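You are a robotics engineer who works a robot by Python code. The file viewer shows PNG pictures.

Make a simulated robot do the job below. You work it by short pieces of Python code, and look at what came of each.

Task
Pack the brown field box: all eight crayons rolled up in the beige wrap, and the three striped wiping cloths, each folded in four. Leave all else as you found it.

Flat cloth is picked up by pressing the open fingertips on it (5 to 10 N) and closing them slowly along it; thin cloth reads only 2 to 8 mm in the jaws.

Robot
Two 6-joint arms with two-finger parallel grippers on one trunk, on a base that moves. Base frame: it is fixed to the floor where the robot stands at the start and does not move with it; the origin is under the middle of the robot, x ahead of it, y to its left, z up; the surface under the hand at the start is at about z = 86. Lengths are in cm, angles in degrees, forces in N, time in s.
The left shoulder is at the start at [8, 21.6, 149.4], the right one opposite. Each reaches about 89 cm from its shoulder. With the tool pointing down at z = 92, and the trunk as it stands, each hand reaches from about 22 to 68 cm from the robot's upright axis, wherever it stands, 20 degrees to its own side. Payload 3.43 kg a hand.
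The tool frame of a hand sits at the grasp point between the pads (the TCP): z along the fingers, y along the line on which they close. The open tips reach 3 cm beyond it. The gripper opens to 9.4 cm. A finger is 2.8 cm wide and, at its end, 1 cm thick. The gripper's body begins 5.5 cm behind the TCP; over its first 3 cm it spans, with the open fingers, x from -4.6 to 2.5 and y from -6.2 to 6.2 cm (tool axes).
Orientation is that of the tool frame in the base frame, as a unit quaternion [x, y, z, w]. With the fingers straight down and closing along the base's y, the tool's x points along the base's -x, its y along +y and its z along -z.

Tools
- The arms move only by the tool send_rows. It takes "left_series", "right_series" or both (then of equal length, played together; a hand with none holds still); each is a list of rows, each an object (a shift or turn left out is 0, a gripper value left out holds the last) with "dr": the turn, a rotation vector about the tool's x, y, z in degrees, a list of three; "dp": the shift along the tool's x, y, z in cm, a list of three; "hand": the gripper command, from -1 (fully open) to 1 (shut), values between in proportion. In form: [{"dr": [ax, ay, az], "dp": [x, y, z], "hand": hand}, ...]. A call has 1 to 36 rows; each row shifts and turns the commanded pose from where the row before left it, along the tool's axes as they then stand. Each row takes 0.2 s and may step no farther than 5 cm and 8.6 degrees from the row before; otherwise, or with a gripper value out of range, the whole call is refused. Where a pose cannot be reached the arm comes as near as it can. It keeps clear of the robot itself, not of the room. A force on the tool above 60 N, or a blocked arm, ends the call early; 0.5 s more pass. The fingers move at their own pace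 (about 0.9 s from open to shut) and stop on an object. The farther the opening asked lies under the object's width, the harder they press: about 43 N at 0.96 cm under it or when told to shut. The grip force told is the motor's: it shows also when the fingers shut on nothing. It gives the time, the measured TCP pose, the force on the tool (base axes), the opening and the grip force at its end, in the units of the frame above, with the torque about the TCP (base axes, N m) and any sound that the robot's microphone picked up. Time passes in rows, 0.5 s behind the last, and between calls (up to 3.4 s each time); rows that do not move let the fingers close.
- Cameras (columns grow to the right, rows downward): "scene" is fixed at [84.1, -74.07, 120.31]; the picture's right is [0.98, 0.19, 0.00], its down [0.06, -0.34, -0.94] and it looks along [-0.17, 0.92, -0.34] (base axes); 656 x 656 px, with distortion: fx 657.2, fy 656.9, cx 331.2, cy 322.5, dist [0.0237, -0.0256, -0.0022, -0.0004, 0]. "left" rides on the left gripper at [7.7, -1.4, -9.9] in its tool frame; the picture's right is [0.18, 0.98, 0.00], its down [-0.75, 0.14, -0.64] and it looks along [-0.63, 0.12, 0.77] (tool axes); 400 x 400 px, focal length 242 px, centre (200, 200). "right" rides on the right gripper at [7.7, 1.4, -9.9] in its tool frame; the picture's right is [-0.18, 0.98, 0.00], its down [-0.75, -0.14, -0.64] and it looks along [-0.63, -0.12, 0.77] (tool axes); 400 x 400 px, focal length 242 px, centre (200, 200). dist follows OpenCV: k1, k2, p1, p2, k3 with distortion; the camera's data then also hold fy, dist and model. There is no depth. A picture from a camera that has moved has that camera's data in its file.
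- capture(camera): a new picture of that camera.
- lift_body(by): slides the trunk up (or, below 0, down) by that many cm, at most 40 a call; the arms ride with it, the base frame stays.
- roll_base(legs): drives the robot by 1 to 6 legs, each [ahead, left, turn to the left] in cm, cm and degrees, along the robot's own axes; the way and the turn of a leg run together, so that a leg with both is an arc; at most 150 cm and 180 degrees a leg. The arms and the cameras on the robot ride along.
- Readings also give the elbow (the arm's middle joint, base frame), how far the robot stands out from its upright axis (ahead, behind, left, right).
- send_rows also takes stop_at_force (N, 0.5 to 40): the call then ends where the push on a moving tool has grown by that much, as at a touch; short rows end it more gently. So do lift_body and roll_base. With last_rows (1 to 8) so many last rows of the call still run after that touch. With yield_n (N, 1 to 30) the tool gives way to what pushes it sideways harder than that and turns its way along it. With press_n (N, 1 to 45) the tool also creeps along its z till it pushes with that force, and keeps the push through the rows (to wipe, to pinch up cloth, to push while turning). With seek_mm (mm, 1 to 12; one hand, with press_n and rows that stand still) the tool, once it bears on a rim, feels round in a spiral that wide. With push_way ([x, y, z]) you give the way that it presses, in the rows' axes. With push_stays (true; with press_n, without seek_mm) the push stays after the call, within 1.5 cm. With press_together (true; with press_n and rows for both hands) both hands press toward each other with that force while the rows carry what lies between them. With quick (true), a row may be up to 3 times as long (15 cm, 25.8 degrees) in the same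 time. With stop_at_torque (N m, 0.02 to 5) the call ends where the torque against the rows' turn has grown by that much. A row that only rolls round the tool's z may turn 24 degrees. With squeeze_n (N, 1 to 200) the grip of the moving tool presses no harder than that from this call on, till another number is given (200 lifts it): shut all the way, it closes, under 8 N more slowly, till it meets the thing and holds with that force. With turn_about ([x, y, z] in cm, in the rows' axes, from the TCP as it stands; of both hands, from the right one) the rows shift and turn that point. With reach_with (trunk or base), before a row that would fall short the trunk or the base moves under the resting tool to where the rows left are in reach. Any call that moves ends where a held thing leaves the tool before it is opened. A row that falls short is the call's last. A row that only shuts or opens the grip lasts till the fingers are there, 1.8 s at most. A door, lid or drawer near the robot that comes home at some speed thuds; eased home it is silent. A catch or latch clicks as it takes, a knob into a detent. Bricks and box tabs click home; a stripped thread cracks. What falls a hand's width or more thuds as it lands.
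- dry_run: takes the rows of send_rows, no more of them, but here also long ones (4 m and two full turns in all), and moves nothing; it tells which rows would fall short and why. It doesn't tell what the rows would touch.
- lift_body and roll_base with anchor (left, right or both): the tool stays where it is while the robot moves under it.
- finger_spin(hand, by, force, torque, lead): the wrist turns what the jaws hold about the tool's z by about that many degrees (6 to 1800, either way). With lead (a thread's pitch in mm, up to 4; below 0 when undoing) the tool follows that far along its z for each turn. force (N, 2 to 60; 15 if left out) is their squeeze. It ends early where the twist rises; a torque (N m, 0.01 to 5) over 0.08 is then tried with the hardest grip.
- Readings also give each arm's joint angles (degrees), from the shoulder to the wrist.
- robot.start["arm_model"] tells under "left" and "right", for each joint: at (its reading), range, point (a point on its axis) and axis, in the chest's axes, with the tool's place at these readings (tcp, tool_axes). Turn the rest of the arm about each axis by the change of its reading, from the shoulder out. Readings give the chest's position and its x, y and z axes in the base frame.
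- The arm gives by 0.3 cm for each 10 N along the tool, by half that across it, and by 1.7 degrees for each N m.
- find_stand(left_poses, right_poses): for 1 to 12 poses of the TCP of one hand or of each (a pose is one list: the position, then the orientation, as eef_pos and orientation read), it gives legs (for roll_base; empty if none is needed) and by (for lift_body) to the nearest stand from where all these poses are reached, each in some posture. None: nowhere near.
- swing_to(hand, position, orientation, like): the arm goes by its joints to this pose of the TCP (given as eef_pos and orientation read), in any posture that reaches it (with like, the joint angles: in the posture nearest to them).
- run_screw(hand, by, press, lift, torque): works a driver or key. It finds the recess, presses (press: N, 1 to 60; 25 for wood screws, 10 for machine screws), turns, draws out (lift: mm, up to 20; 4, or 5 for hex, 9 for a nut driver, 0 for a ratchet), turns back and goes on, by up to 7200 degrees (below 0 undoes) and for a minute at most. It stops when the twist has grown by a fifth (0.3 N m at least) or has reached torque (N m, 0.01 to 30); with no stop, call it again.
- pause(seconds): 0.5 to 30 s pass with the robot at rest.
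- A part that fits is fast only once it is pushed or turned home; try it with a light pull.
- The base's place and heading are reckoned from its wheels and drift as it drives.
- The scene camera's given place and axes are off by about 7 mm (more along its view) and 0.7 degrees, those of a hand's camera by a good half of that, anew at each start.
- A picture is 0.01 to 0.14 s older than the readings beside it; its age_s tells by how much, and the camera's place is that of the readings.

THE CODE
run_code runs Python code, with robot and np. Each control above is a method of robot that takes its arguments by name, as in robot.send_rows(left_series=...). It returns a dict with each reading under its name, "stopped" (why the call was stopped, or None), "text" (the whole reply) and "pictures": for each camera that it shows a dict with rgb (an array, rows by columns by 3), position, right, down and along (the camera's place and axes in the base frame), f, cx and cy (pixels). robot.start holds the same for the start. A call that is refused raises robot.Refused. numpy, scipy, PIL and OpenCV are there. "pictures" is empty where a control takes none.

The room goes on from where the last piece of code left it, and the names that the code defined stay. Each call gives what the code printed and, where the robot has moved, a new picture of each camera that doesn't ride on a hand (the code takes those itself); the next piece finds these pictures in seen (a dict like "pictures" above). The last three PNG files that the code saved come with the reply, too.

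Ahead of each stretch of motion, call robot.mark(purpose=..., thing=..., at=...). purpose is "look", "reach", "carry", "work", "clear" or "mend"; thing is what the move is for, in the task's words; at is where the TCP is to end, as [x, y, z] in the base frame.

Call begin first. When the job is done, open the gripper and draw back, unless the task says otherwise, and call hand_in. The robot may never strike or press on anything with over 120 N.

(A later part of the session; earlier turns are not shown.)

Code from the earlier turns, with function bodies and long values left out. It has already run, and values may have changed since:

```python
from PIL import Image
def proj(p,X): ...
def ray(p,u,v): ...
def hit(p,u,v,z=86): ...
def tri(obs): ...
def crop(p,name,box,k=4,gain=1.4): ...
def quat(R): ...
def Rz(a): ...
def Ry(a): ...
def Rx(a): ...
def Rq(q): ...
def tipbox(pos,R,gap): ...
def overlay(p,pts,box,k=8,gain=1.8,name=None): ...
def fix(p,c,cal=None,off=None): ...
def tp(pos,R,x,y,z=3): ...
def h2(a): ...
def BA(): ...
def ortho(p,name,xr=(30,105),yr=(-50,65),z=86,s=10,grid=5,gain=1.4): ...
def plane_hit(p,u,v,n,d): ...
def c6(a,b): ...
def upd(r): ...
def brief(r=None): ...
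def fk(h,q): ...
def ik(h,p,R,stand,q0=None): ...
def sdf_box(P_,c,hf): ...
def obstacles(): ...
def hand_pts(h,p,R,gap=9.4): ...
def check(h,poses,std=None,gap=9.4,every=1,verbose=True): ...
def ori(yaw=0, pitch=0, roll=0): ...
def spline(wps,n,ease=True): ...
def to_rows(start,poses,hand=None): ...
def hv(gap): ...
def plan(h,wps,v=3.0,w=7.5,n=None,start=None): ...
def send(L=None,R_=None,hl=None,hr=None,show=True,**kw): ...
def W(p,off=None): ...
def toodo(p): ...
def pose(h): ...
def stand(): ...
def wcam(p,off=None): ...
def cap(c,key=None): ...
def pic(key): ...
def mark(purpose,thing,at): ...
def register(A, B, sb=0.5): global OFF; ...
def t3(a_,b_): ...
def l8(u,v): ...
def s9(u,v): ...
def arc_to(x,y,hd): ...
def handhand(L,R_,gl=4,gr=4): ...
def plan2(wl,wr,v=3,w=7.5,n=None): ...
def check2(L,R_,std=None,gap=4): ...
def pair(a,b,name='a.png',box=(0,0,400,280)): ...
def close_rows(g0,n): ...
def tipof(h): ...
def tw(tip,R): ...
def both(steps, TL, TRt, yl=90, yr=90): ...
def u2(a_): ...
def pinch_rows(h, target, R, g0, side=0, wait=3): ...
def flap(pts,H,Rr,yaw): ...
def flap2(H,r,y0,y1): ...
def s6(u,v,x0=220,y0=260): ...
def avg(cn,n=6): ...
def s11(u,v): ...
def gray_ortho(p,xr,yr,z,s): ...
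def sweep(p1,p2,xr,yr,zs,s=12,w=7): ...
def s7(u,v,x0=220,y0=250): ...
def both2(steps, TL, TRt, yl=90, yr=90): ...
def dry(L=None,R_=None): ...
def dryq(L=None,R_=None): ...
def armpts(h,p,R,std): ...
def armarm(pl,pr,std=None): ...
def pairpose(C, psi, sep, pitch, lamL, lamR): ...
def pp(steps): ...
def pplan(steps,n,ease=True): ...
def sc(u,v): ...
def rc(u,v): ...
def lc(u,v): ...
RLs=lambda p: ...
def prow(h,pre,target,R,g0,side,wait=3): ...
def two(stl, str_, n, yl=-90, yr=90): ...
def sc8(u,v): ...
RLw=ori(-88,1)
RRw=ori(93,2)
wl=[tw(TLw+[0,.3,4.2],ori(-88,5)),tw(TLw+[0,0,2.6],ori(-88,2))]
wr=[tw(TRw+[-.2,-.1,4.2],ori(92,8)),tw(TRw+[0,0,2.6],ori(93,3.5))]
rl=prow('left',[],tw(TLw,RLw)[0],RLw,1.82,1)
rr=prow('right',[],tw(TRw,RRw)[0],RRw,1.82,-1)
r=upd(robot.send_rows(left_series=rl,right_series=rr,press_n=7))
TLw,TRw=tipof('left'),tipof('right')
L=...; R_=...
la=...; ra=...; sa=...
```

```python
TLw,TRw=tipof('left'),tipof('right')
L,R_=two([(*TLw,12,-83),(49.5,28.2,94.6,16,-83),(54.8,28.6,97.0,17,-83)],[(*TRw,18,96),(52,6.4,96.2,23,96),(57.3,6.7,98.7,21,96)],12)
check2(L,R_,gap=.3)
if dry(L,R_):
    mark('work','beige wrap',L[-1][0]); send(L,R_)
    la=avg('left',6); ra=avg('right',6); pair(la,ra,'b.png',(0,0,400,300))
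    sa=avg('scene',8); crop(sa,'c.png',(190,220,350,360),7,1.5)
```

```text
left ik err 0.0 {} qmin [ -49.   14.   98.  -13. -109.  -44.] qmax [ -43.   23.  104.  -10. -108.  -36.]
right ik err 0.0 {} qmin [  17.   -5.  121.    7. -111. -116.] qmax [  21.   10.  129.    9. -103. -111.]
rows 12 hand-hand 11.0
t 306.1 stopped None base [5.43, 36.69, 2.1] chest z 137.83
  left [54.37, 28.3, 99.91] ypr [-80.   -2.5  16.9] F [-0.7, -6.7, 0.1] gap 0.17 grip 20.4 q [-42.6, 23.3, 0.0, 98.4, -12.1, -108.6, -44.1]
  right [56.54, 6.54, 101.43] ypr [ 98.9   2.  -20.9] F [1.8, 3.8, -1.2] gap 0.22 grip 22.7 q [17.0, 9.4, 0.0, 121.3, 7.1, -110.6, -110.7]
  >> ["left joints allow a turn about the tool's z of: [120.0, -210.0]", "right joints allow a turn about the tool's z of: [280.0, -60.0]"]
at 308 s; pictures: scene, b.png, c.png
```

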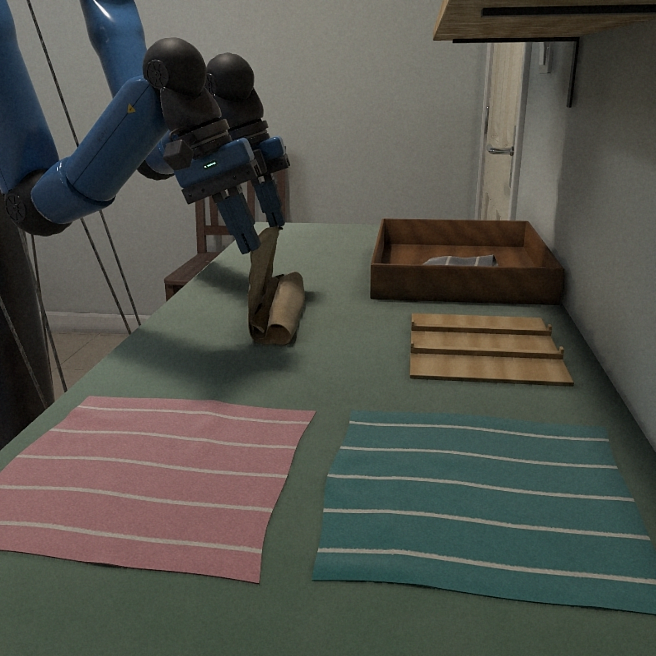

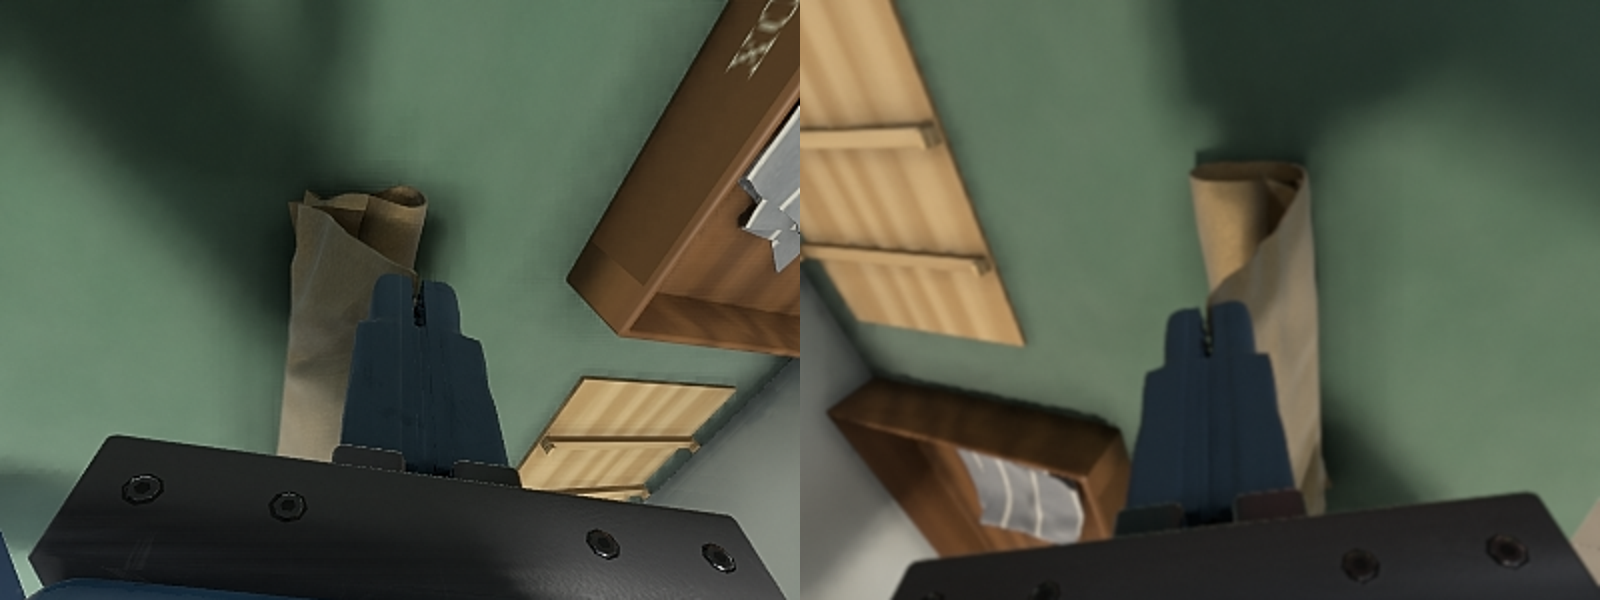

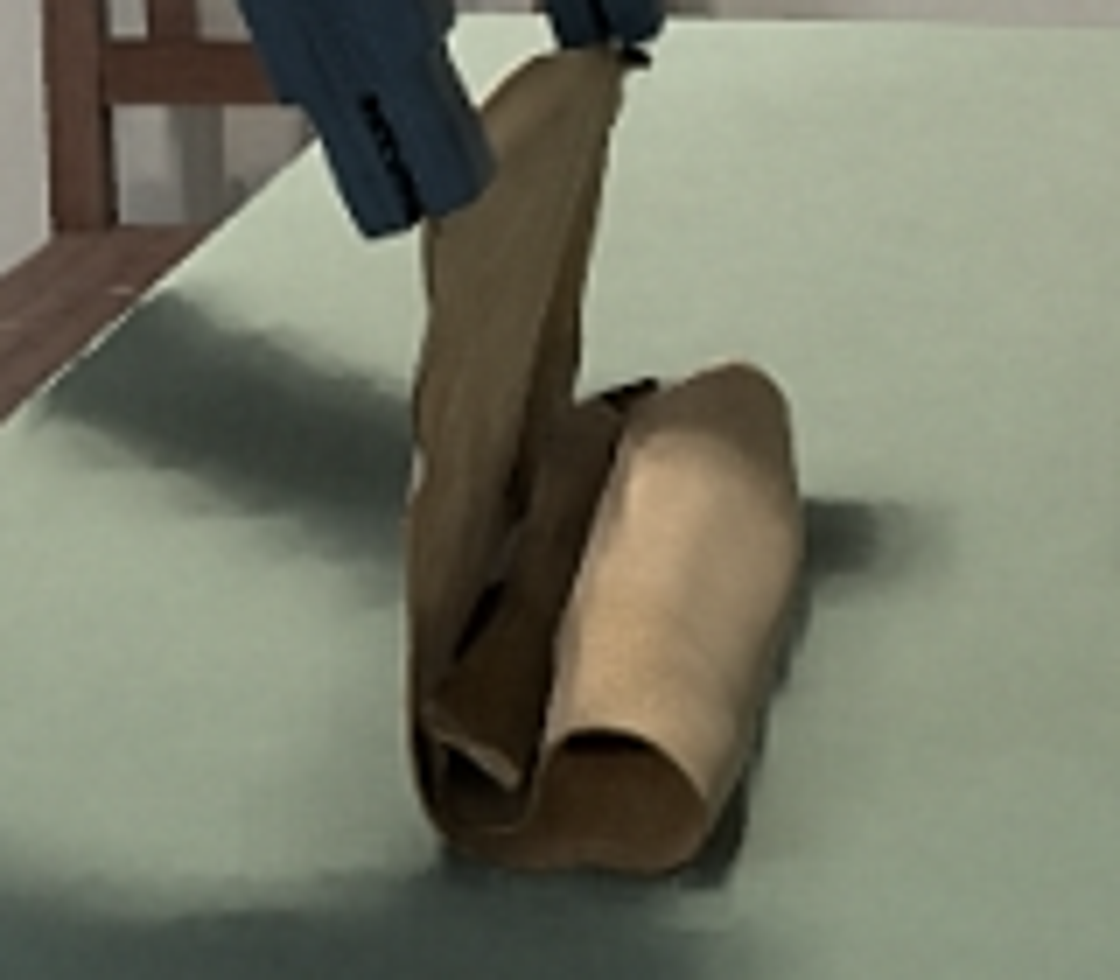

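```python
TLw,TRw=tipof('left'),tipof('right'); print(np.linalg.norm(TLw-TRw))
L,R_=two([(*TLw,17,-83),(58.5,28.4,95.7,10,-82),(61.4,28.5,92.3,2,-81),(62.3,28.5,89.3,-3,-80),(62.0,28.5,87.3,-4,-80)],
         [(*TRw,21,96),(62.7,7.2,97.0,12,97),(66.1,7.6,93.0,1,98),(67.0,7.7,89.5,-7,99),(66.5,7.6,87.3,-9,99)],16)
print([round(float(np.linalg.norm((a[0]+3*a[1][:,2])-(b[0]+3*b[1][:,2]))),1) for a,b in zip(L,R_)])
check2(L,R_,gap=.3)
if dry(L,R_):
    mark('work','beige wrap',L[-1][0]); send(L,R_)
    la=avg('left',6); ra=avg('right',6); pair(la,ra,'b.png',(0,0,400,300))
    sa=avg('scene',8); crop(sa,'c.png',(220,250,380,360),8,1.5)
```

```text
21.9054456329107
[21.9, 21.8, 21.8, 21.7, 21.7, 21.6, 21.6, 21.5, 21.5, 21.4, 21.4, 21.3, 21.3, 21.3, 21.4, 21.4]
left ik err 0.0 {'boxF': np.float64(3.9), 'boxR': np.float64(3.9), 'table': np.float64(2.8)} qmin [ -42.   24.   48.  -12. -109.  -46.] qmax [-32.  43.  97.   2. -94. -44.]
right ik err 0.0 {'table': np.float64(2.6)} qmin [  10.   11.   59.   -2. -113. -111.] qmax [  16.   37.  119.    6. -105. -110.]
rows 16 hand-hand 11.1
t 311.2 stopped None base [5.43, 36.69, 2.1] chest z 137.83
  left [62.55, 28.48, 90.19] ypr [-76.5   1.1  -3.9] F [0.3, -4.6, -0.7] gap 0.17 grip 19.8 q [-32.4, 43.2, 0.0, 47.6, 1.9, -94.3, -45.9]
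  right [67.19, 7.28, 90.23] ypr [102.3  -1.3   8.7] F [0.2, 2.0, 0.3] gap 0.22 grip 22.9 q [10.0, 36.5, 0.0, 59.3, -1.9, -104.5, -110.8]
  >> ["left joints allow a turn about the tool's z of: [120.0, -210.0]", "right joints allow a turn about the tool's z of: [280.0, -60.0]"]
at 311 s; pictures: scene, b.png, c.png
```

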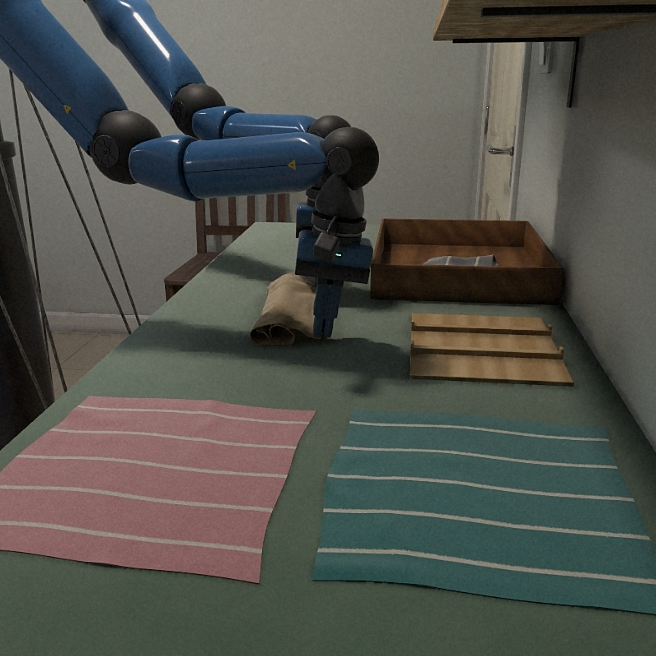

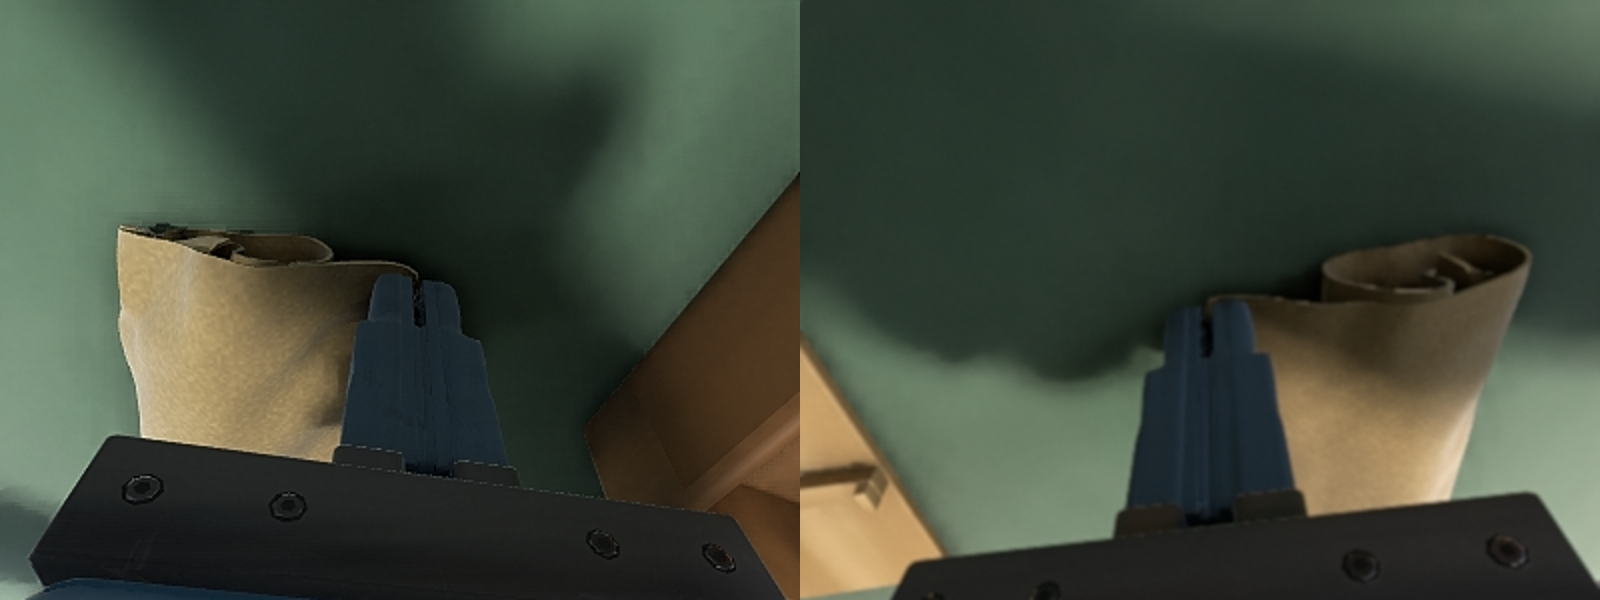

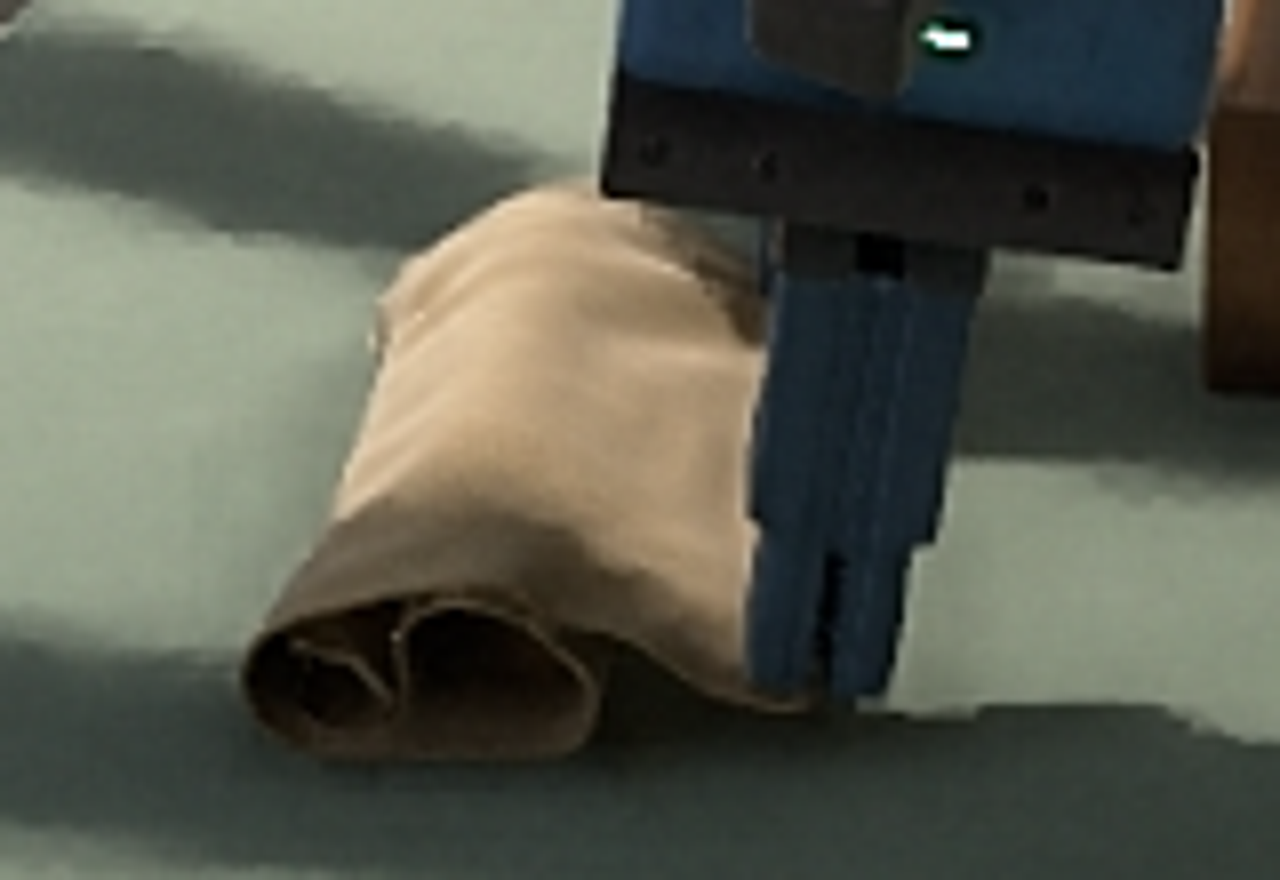

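```python
TLw,TRw=tipof('left'),tipof('right')
eL=(63.6,28.8,87.0,-4,-80); eR=(67.4,7.8,87.0,-9,99)
L0,R0_=two([(*TLw,-4,-80),(63.3,28.75,87.5,-4,-80),eL],[(*TRw,-9,99),(67.2,7.75,87.4,-9,99),eR],4)
L1,R1=two([eL,(63.7,28.8,87.3,-4,-80)],[eR,(67.5,7.8,87.3,-9,99)],4)
L2,R2=two([(63.7,28.8,87.3,-4,-80),(63.6,28.8,90.3,-2,-80),(60,28.4,92,3,-81),(56.3,27.8,91.3,2,-82)],[(67.5,7.8,87.3,-9,99),(67,7.7,90.3,-4,99),(63,6.8,92,4,98),(59.3,6.0,91.3,4,97)],10)
L=L0+L1+L2; R_=R0_+R1+R2; H=[None]*4+[hv(2.6)]*8+[hv(8.6)]*6
check2(L,R_,gap=2.6)
if dry(L,R_):
    mark('work','beige wrap',L0[-1][0]); send(L[:8],R_[:8],hl=H[:8],hr=H[:8],show=False)
    mark('reach','rolled wrap',L[-1][0]); send(L[8:],R_[8:],hl=H[8:],hr=H[8:])
    la=avg('left',8); ra=avg('right',8); cap('left','w7l'); cap('right','w7r'); pair(la,ra,'b.png',(0,0,400,300))
    sa=avg('scene',8); crop(sa,'c.png',(220,250,380,360),8,1.5)
    A=ortho(la,None,(46,70),(12,33),87,33,2,1.8); B=ortho(ra,None,(46,70),(1,22),87,33,2,2.0)
    I=Image.new('RGB',(A.width*2,A.height)); I.paste(A,(0,0)); I.paste(B,(A.width,0)); I.save('a.png')
```

```text
left ik err 0.0 {'boxF': np.float64(3.0), 'boxR': np.float64(3.3), 'table': np.float64(2.4)} qmin [ -38.   31.   39.   -2. -106.  -47.] qmax [-31.  47.  77.   2. -90. -43.]
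right ik err 0.0 {'table': np.float64(2.1)} qmin [  10.   17.   55.   -2. -112. -113.] qmax [  14.   39.   98.    1. -102. -110.]
rows 18 hand-hand 11.0
t 316.0 stopped None base [5.43, 36.69, 2.1] chest z 137.83
  left [56.55, 27.59, 94.31] ypr [-78.8  -0.3   2. ] F [0.9, -2.1, -0.1] gap 8.54 grip 0.0 q [-37.7, 30.5, 0.0, 77.5, -1.3, -106.4, -43.3]
  right [59.36, 5.8, 94.26] ypr [100.5   0.4  -4.2] F [0.5, -0.1, 1.0] gap 8.64 grip 0.0 q [14.5, 17.4, 0.0, 98.2, 1.3, -111.5, -112.7]
  >> ["left joints allow a turn about the tool's z of: [120.0, -210.0]", "right joints allow a turn about the tool's z of: [280.0, -60.0]"]
at 316 s; pictures: scene, b.png, c.png, a.png
```

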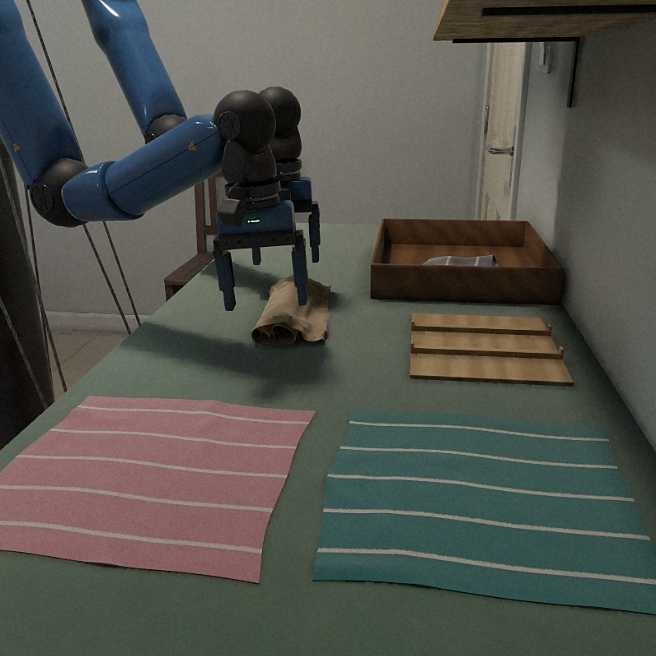

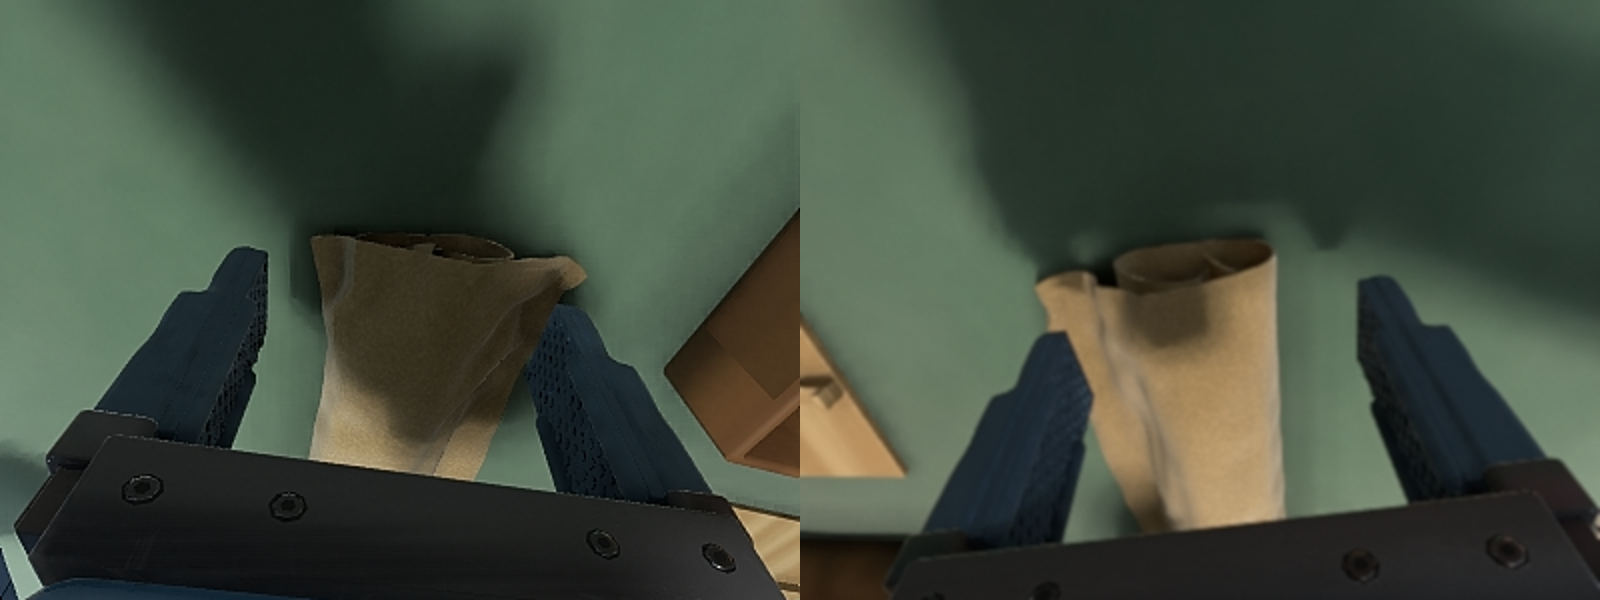

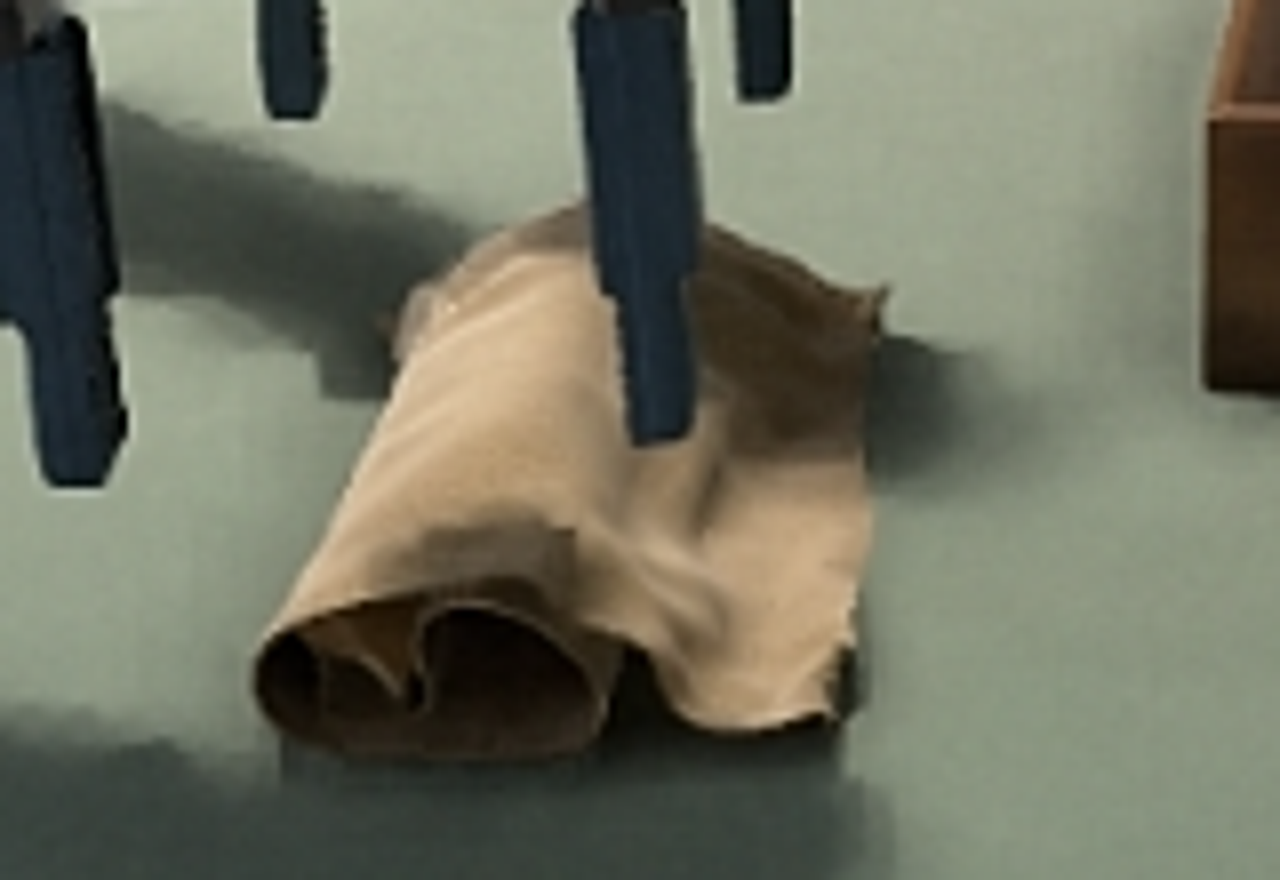

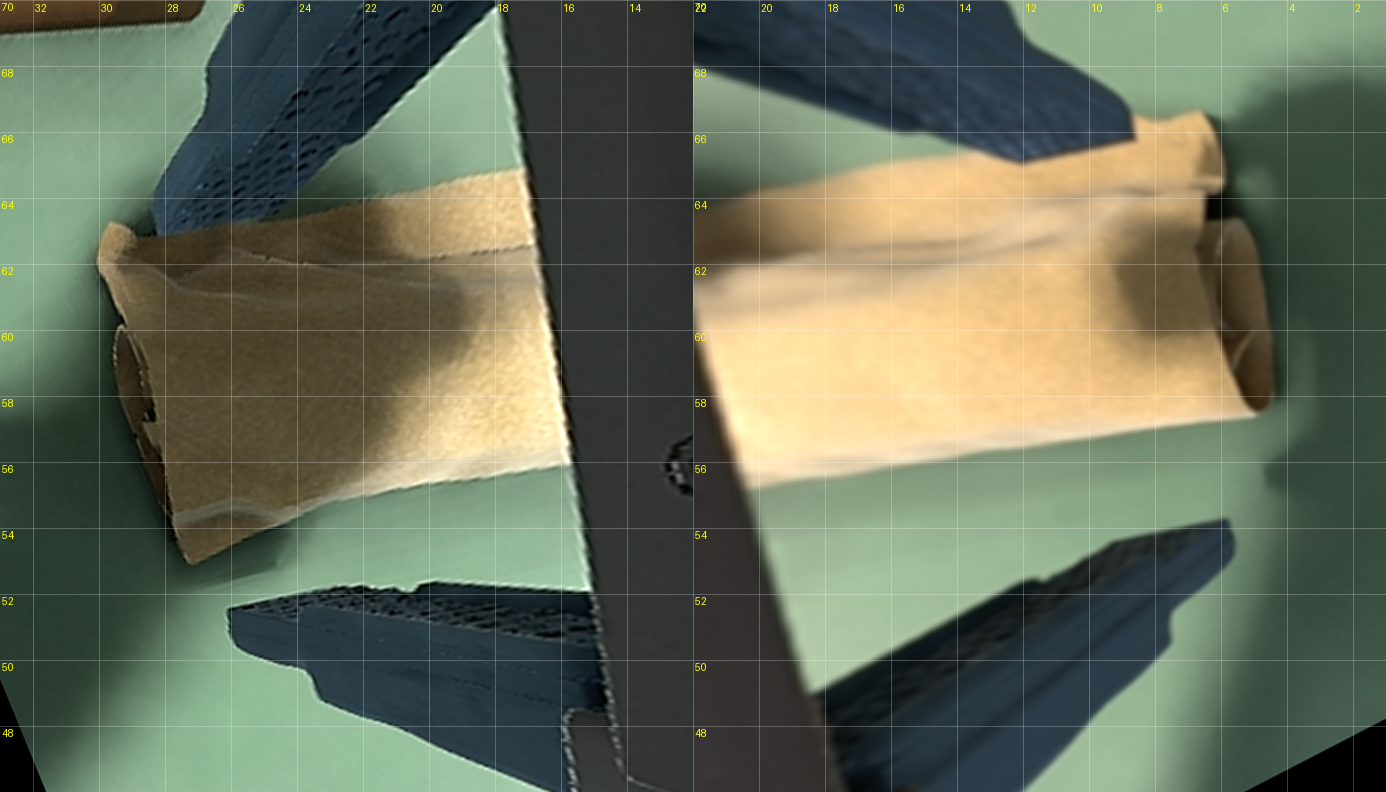

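```python
RLw=ori(-80,1); RRw=ori(96.5,1.2)
TLw=np.array([56.85,27.35,86.1]); TRw=np.array([60.15,6.7,86.1])
L=plan('left',[tw(TLw+[0,0,3.3],RLw),tw(TLw+[0,0,.6],RLw)],n=5); R_=plan('right',[tw(TRw+[0,0,3.3],ori(96.5,2)),tw(TRw+[0,0,.6],RRw)],n=5)
check2(L,R_,gap=8.4)
A=overlay(la,tipbox(*tw(TLw,RLw),8.4),(100,70,330,230),3,1.8); B=overlay(ra,tipbox(*tw(TRw,RRw),7.7),(80,80,310,240),3,2.2)
I=Image.new('RGB',(A.width*2,A.height)); I.paste(A,(0,0)); I.paste(B,(A.width,0)); I.save('a.png')
if dry(L,R_):
    mark('reach','rolled wrap',L[-1][0]); send(L,R_,hl=hv(8.4),hr=hv(7.8))
    la=avg('left',8); ra=avg('right',8); pair(la,ra,'b.png',(0,50,400,280))
    sa=avg('scene',12); crop(sa,'c.png',(235,290,335,360),12,2.6)
```

```text
left ik err 0.0 {'table': np.float64(2.2)} qmin [ -38.   31.   68.   -1. -105.  -43.] qmax [-37.  32.  76.  -1. -98. -41.]
right ik err 0.0 {'table': np.float64(2.1)} qmin [  13.   18.   88.    0. -111. -112.] qmax [  14.   19.   96.    1. -105. -111.]
rows 5 hand-hand 10.5
t 317.5 stopped None base [5.43, 36.69, 2.1] chest z 137.83
  left [57.25, 27.19, 89.66] ypr [-76.9  -0.3   1.1] F [0.1, -2.2, -0.9] gap 8.54 grip 0.1 q [-37.4, 31.3, 0.0, 67.8, -0.7, -98.2, -41.4]
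  right [60.31, 6.44, 89.73] ypr [99.8  0.4 -1.3] F [0.3, -0.8, -1.8] gap 7.75 grip 0.0 q [13.0, 18.3, 0.0, 88.6, 0.1, -105.5, -110.9]
  >> ["left joints allow a turn about the tool's z of: [130.0, -210.0]", "right joints allow a turn about the tool's z of: [280.0, -60.0]"]
at 317 s; pictures: scene, a.png, b.png, c.png
```

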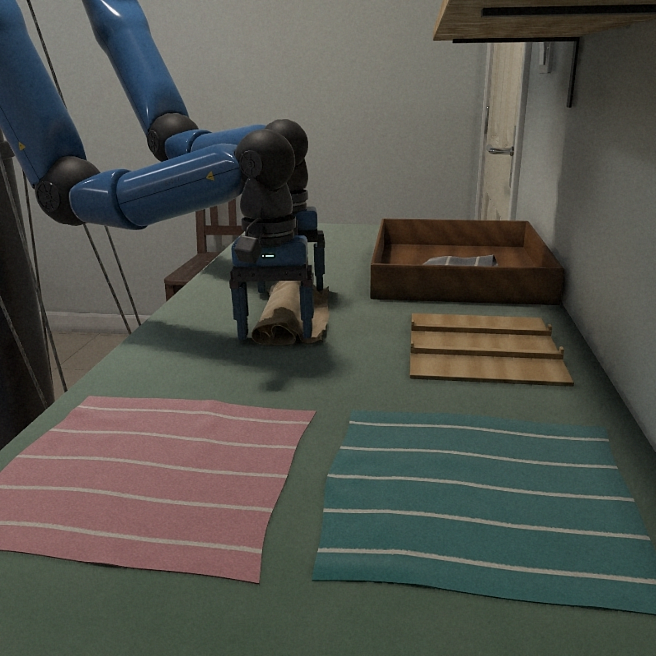

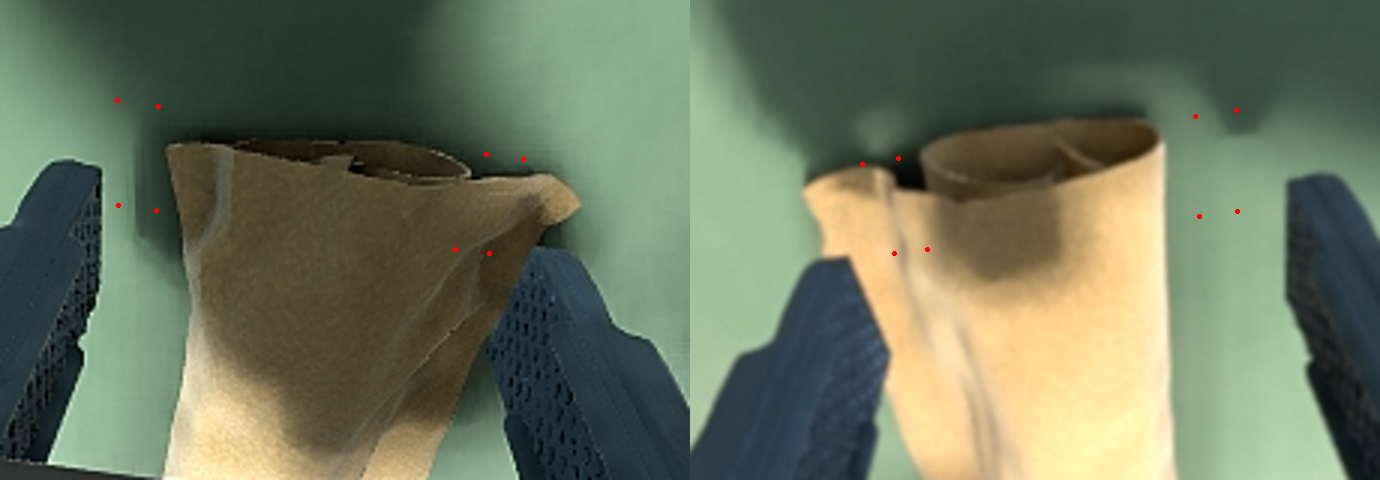

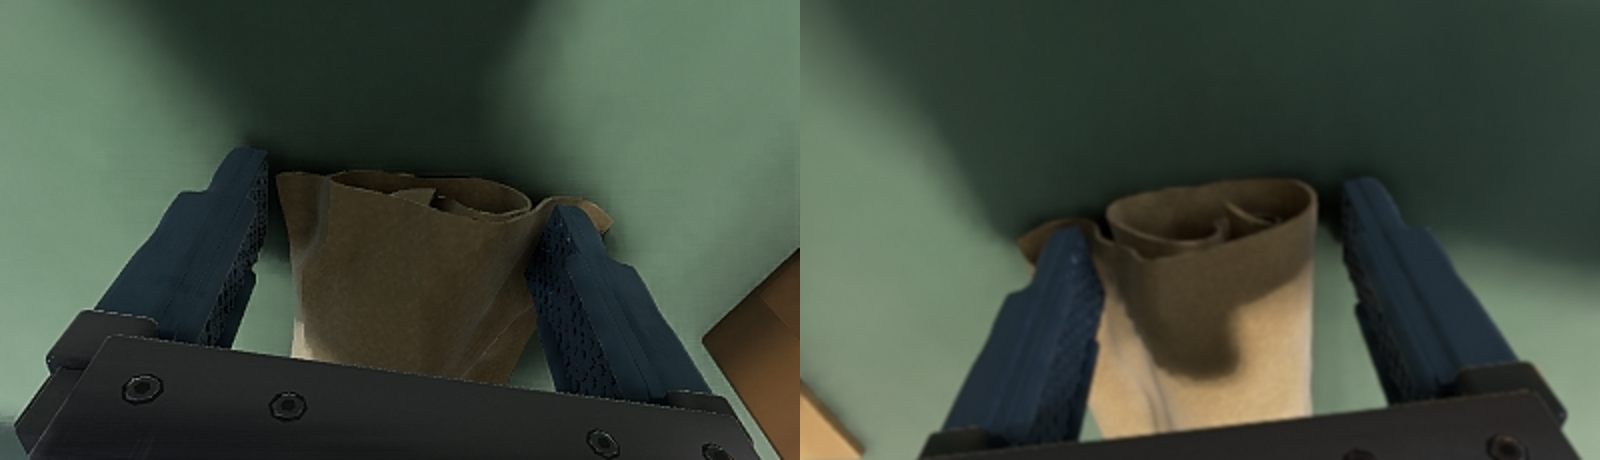

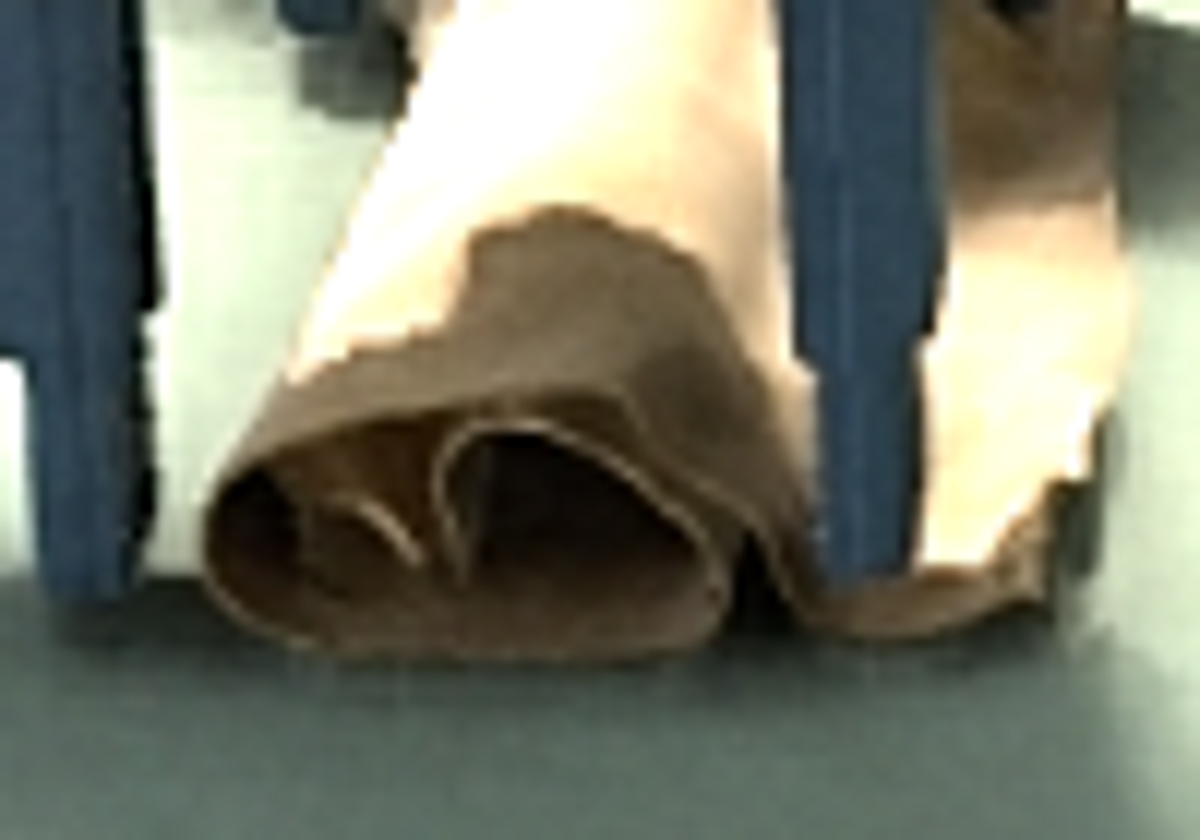

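```python
def grows(h,target,R,g0,k=15):
    rows=to_rows(pose(h),[(target,R)])+[{'dp':[0,0,0]}]*2
    for i,g in enumerate(np.linspace(g0,1.4,k+1)[1:]): rows.append({'dp':[.01*(-1)**i,0,0],'hand':float(hv(g))})
    return rows+[{'dp':[.01,0,0],'hand':1},{'dp':[-.01,0,0]},{'dp':[0,0,0]},{'dp':[0,0,0]}]
TLw=np.array([56.9,27.15,86.25]); TRw=np.array([60.15,6.7,86.25])
mark('reach','rolled wrap',tw(TLw,RLw)[0])
r=upd(robot.send_rows(left_series=grows('left',tw(TLw,RLw)[0],RLw,8.5),right_series=grows('right',tw(TRw,RRw)[0],RRw,7.75),press_n=5,squeeze_n=30)); brief(r)
la=avg('left',8); ra=avg('right',8); pair(la,ra,'b.png',(50,50,350,280))
sa=avg('scene',12); crop(sa,'c.png',(220,250,380,360),8,1.6)
```

```text
t 328.8 stopped None base [5.43, 36.69, 2.1] chest z 137.83
  left [57.24, 26.93, 89.13] ypr [-76.4  -0.3   1.3] F [-0.4, -1.7, 5.7] gap 0.89 grip 27.3 q [-37.7, 31.7, 0.0, 66.1, -0.7, -96.9, -40.6]
  right [60.43, 6.63, 89.12] ypr [99.7  0.  -1.2] F [2.0, 3.5, 4.1] gap 0.77 grip 25.2 q [13.0, 18.4, 0.0, 87.1, 0.5, -104.5, -110.7]
  >> ["left joints allow a turn about the tool's z of: [130.0, -210.0]", "right joints allow a turn about the tool's z of: [280.0, -60.0]"]
at 329 s; pictures: scene, b.png, c.png
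```

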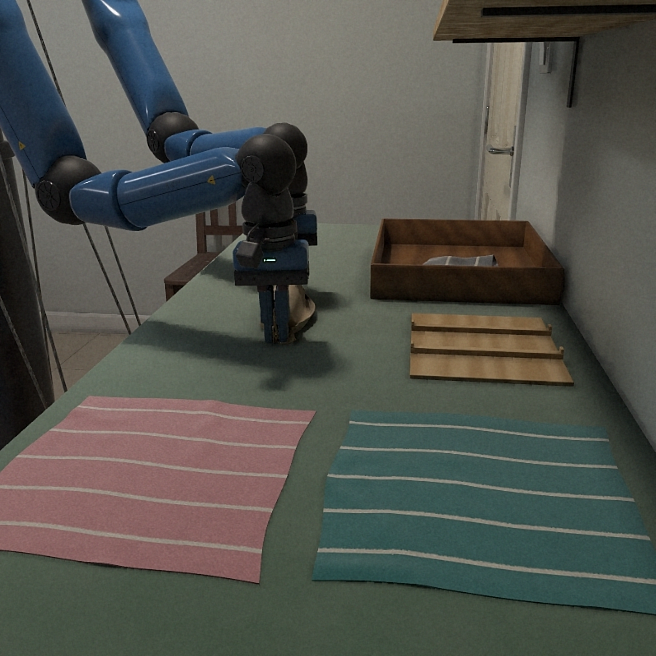

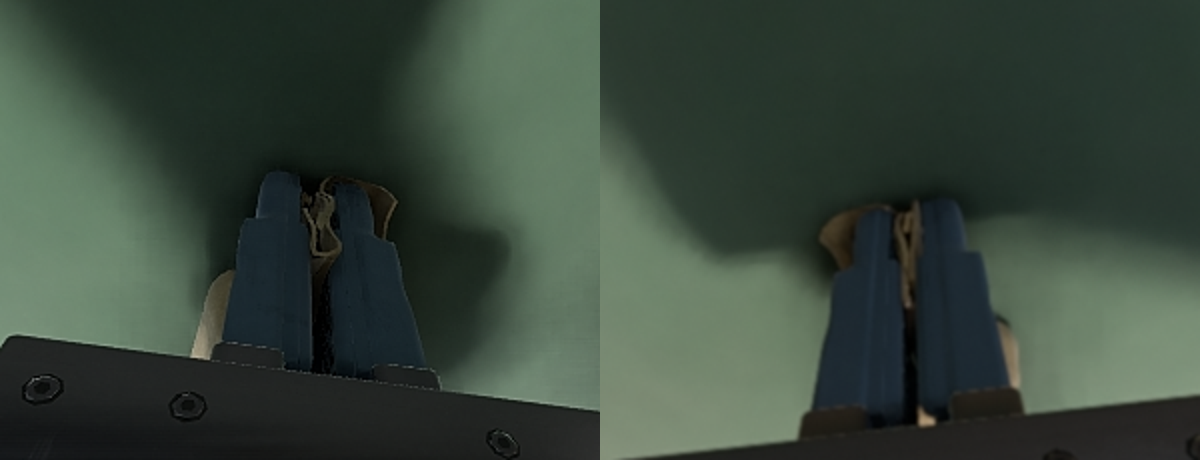

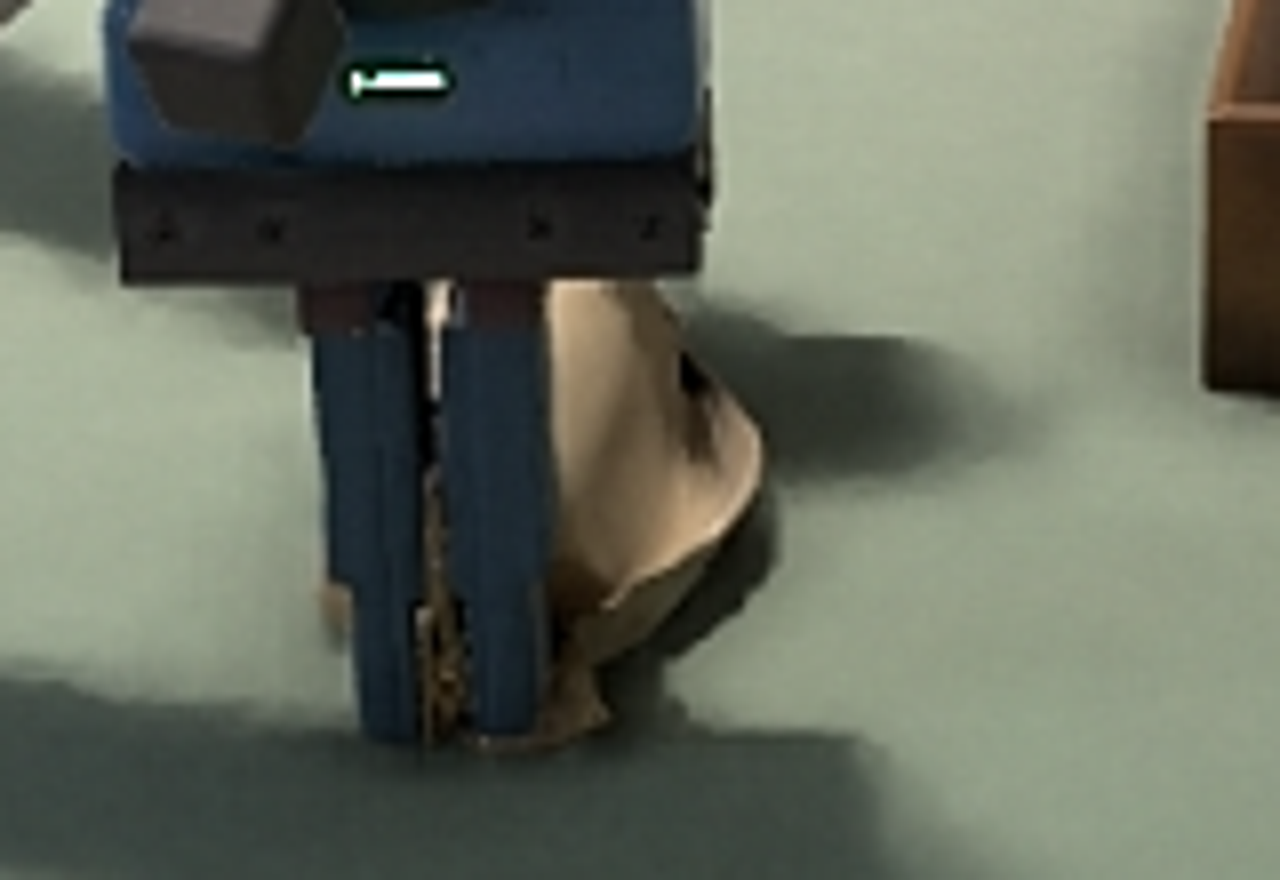

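```python
TLw,TRw=tipof('left'),tipof('right'); print(TLw,TRw,np.linalg.norm(TLw-TRw))
L,R_=two([(*TLw,1.3,-80),(57.0,27.0,88,3,-80),(57.2,28.5,91.5,7,-82)],[(*TRw,1.2,96.5),(60.15,6.95,88,3,96.5),(60.0,8.4,91.5,7,96)],9)
check2(L,R_,gap=1)
if dry(L,R_):
    mark('carry','rolled wrap',L[-1][0]); send(L,R_)
    la=avg('left',8); ra=avg('right',8); pair(la,ra,'b.png',(50,50,350,280))
    sa=avg('scene',12); crop(sa,'c.png',(220,230,380,360),7,1.8)
```

```text
[56.92592961 27.12326135 86.13078012] [60.22878808  6.85211197 86.12067811] 20.538463261434835
left ik err 0.0 {'table': np.float64(2.0)} qmin [ -38.   29.   67.   -5. -104.  -44.] qmax [-38.  32.  81.  -1. -97. -41.]
right ik err 0.0 {'table': np.float64(2.0)} qmin [  12.   16.   88.    0. -109. -111.] qmax [  13.   18.  100.    2. -105. -109.]
rows 9 hand-hand 9.8
t 330.9 stopped None base [5.43, 36.69, 2.1] chest z 137.83
  left [57.15, 28.27, 94.16] ypr [-78.9  -0.5   6.6] F [0.5, -4.3, -1.8] gap 0.86 grip 29.8 q [-38.0, 28.6, 0.0, 80.3, -4.6, -103.9, -44.0]
  right [59.89, 8.13, 94.26] ypr [99.5  0.9 -6.6] F [0.4, -0.3, 0.1] gap 0.77 grip 24.2 q [11.6, 16.1, 0.0, 99.9, 1.4, -109.4, -108.7]
  >> ["left joints allow a turn about the tool's z of: [120.0, -210.0]", "right joints allow a turn about the tool's z of: [280.0, -60.0]"]
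at 331 s; pictures: scene, b.png, c.png
```

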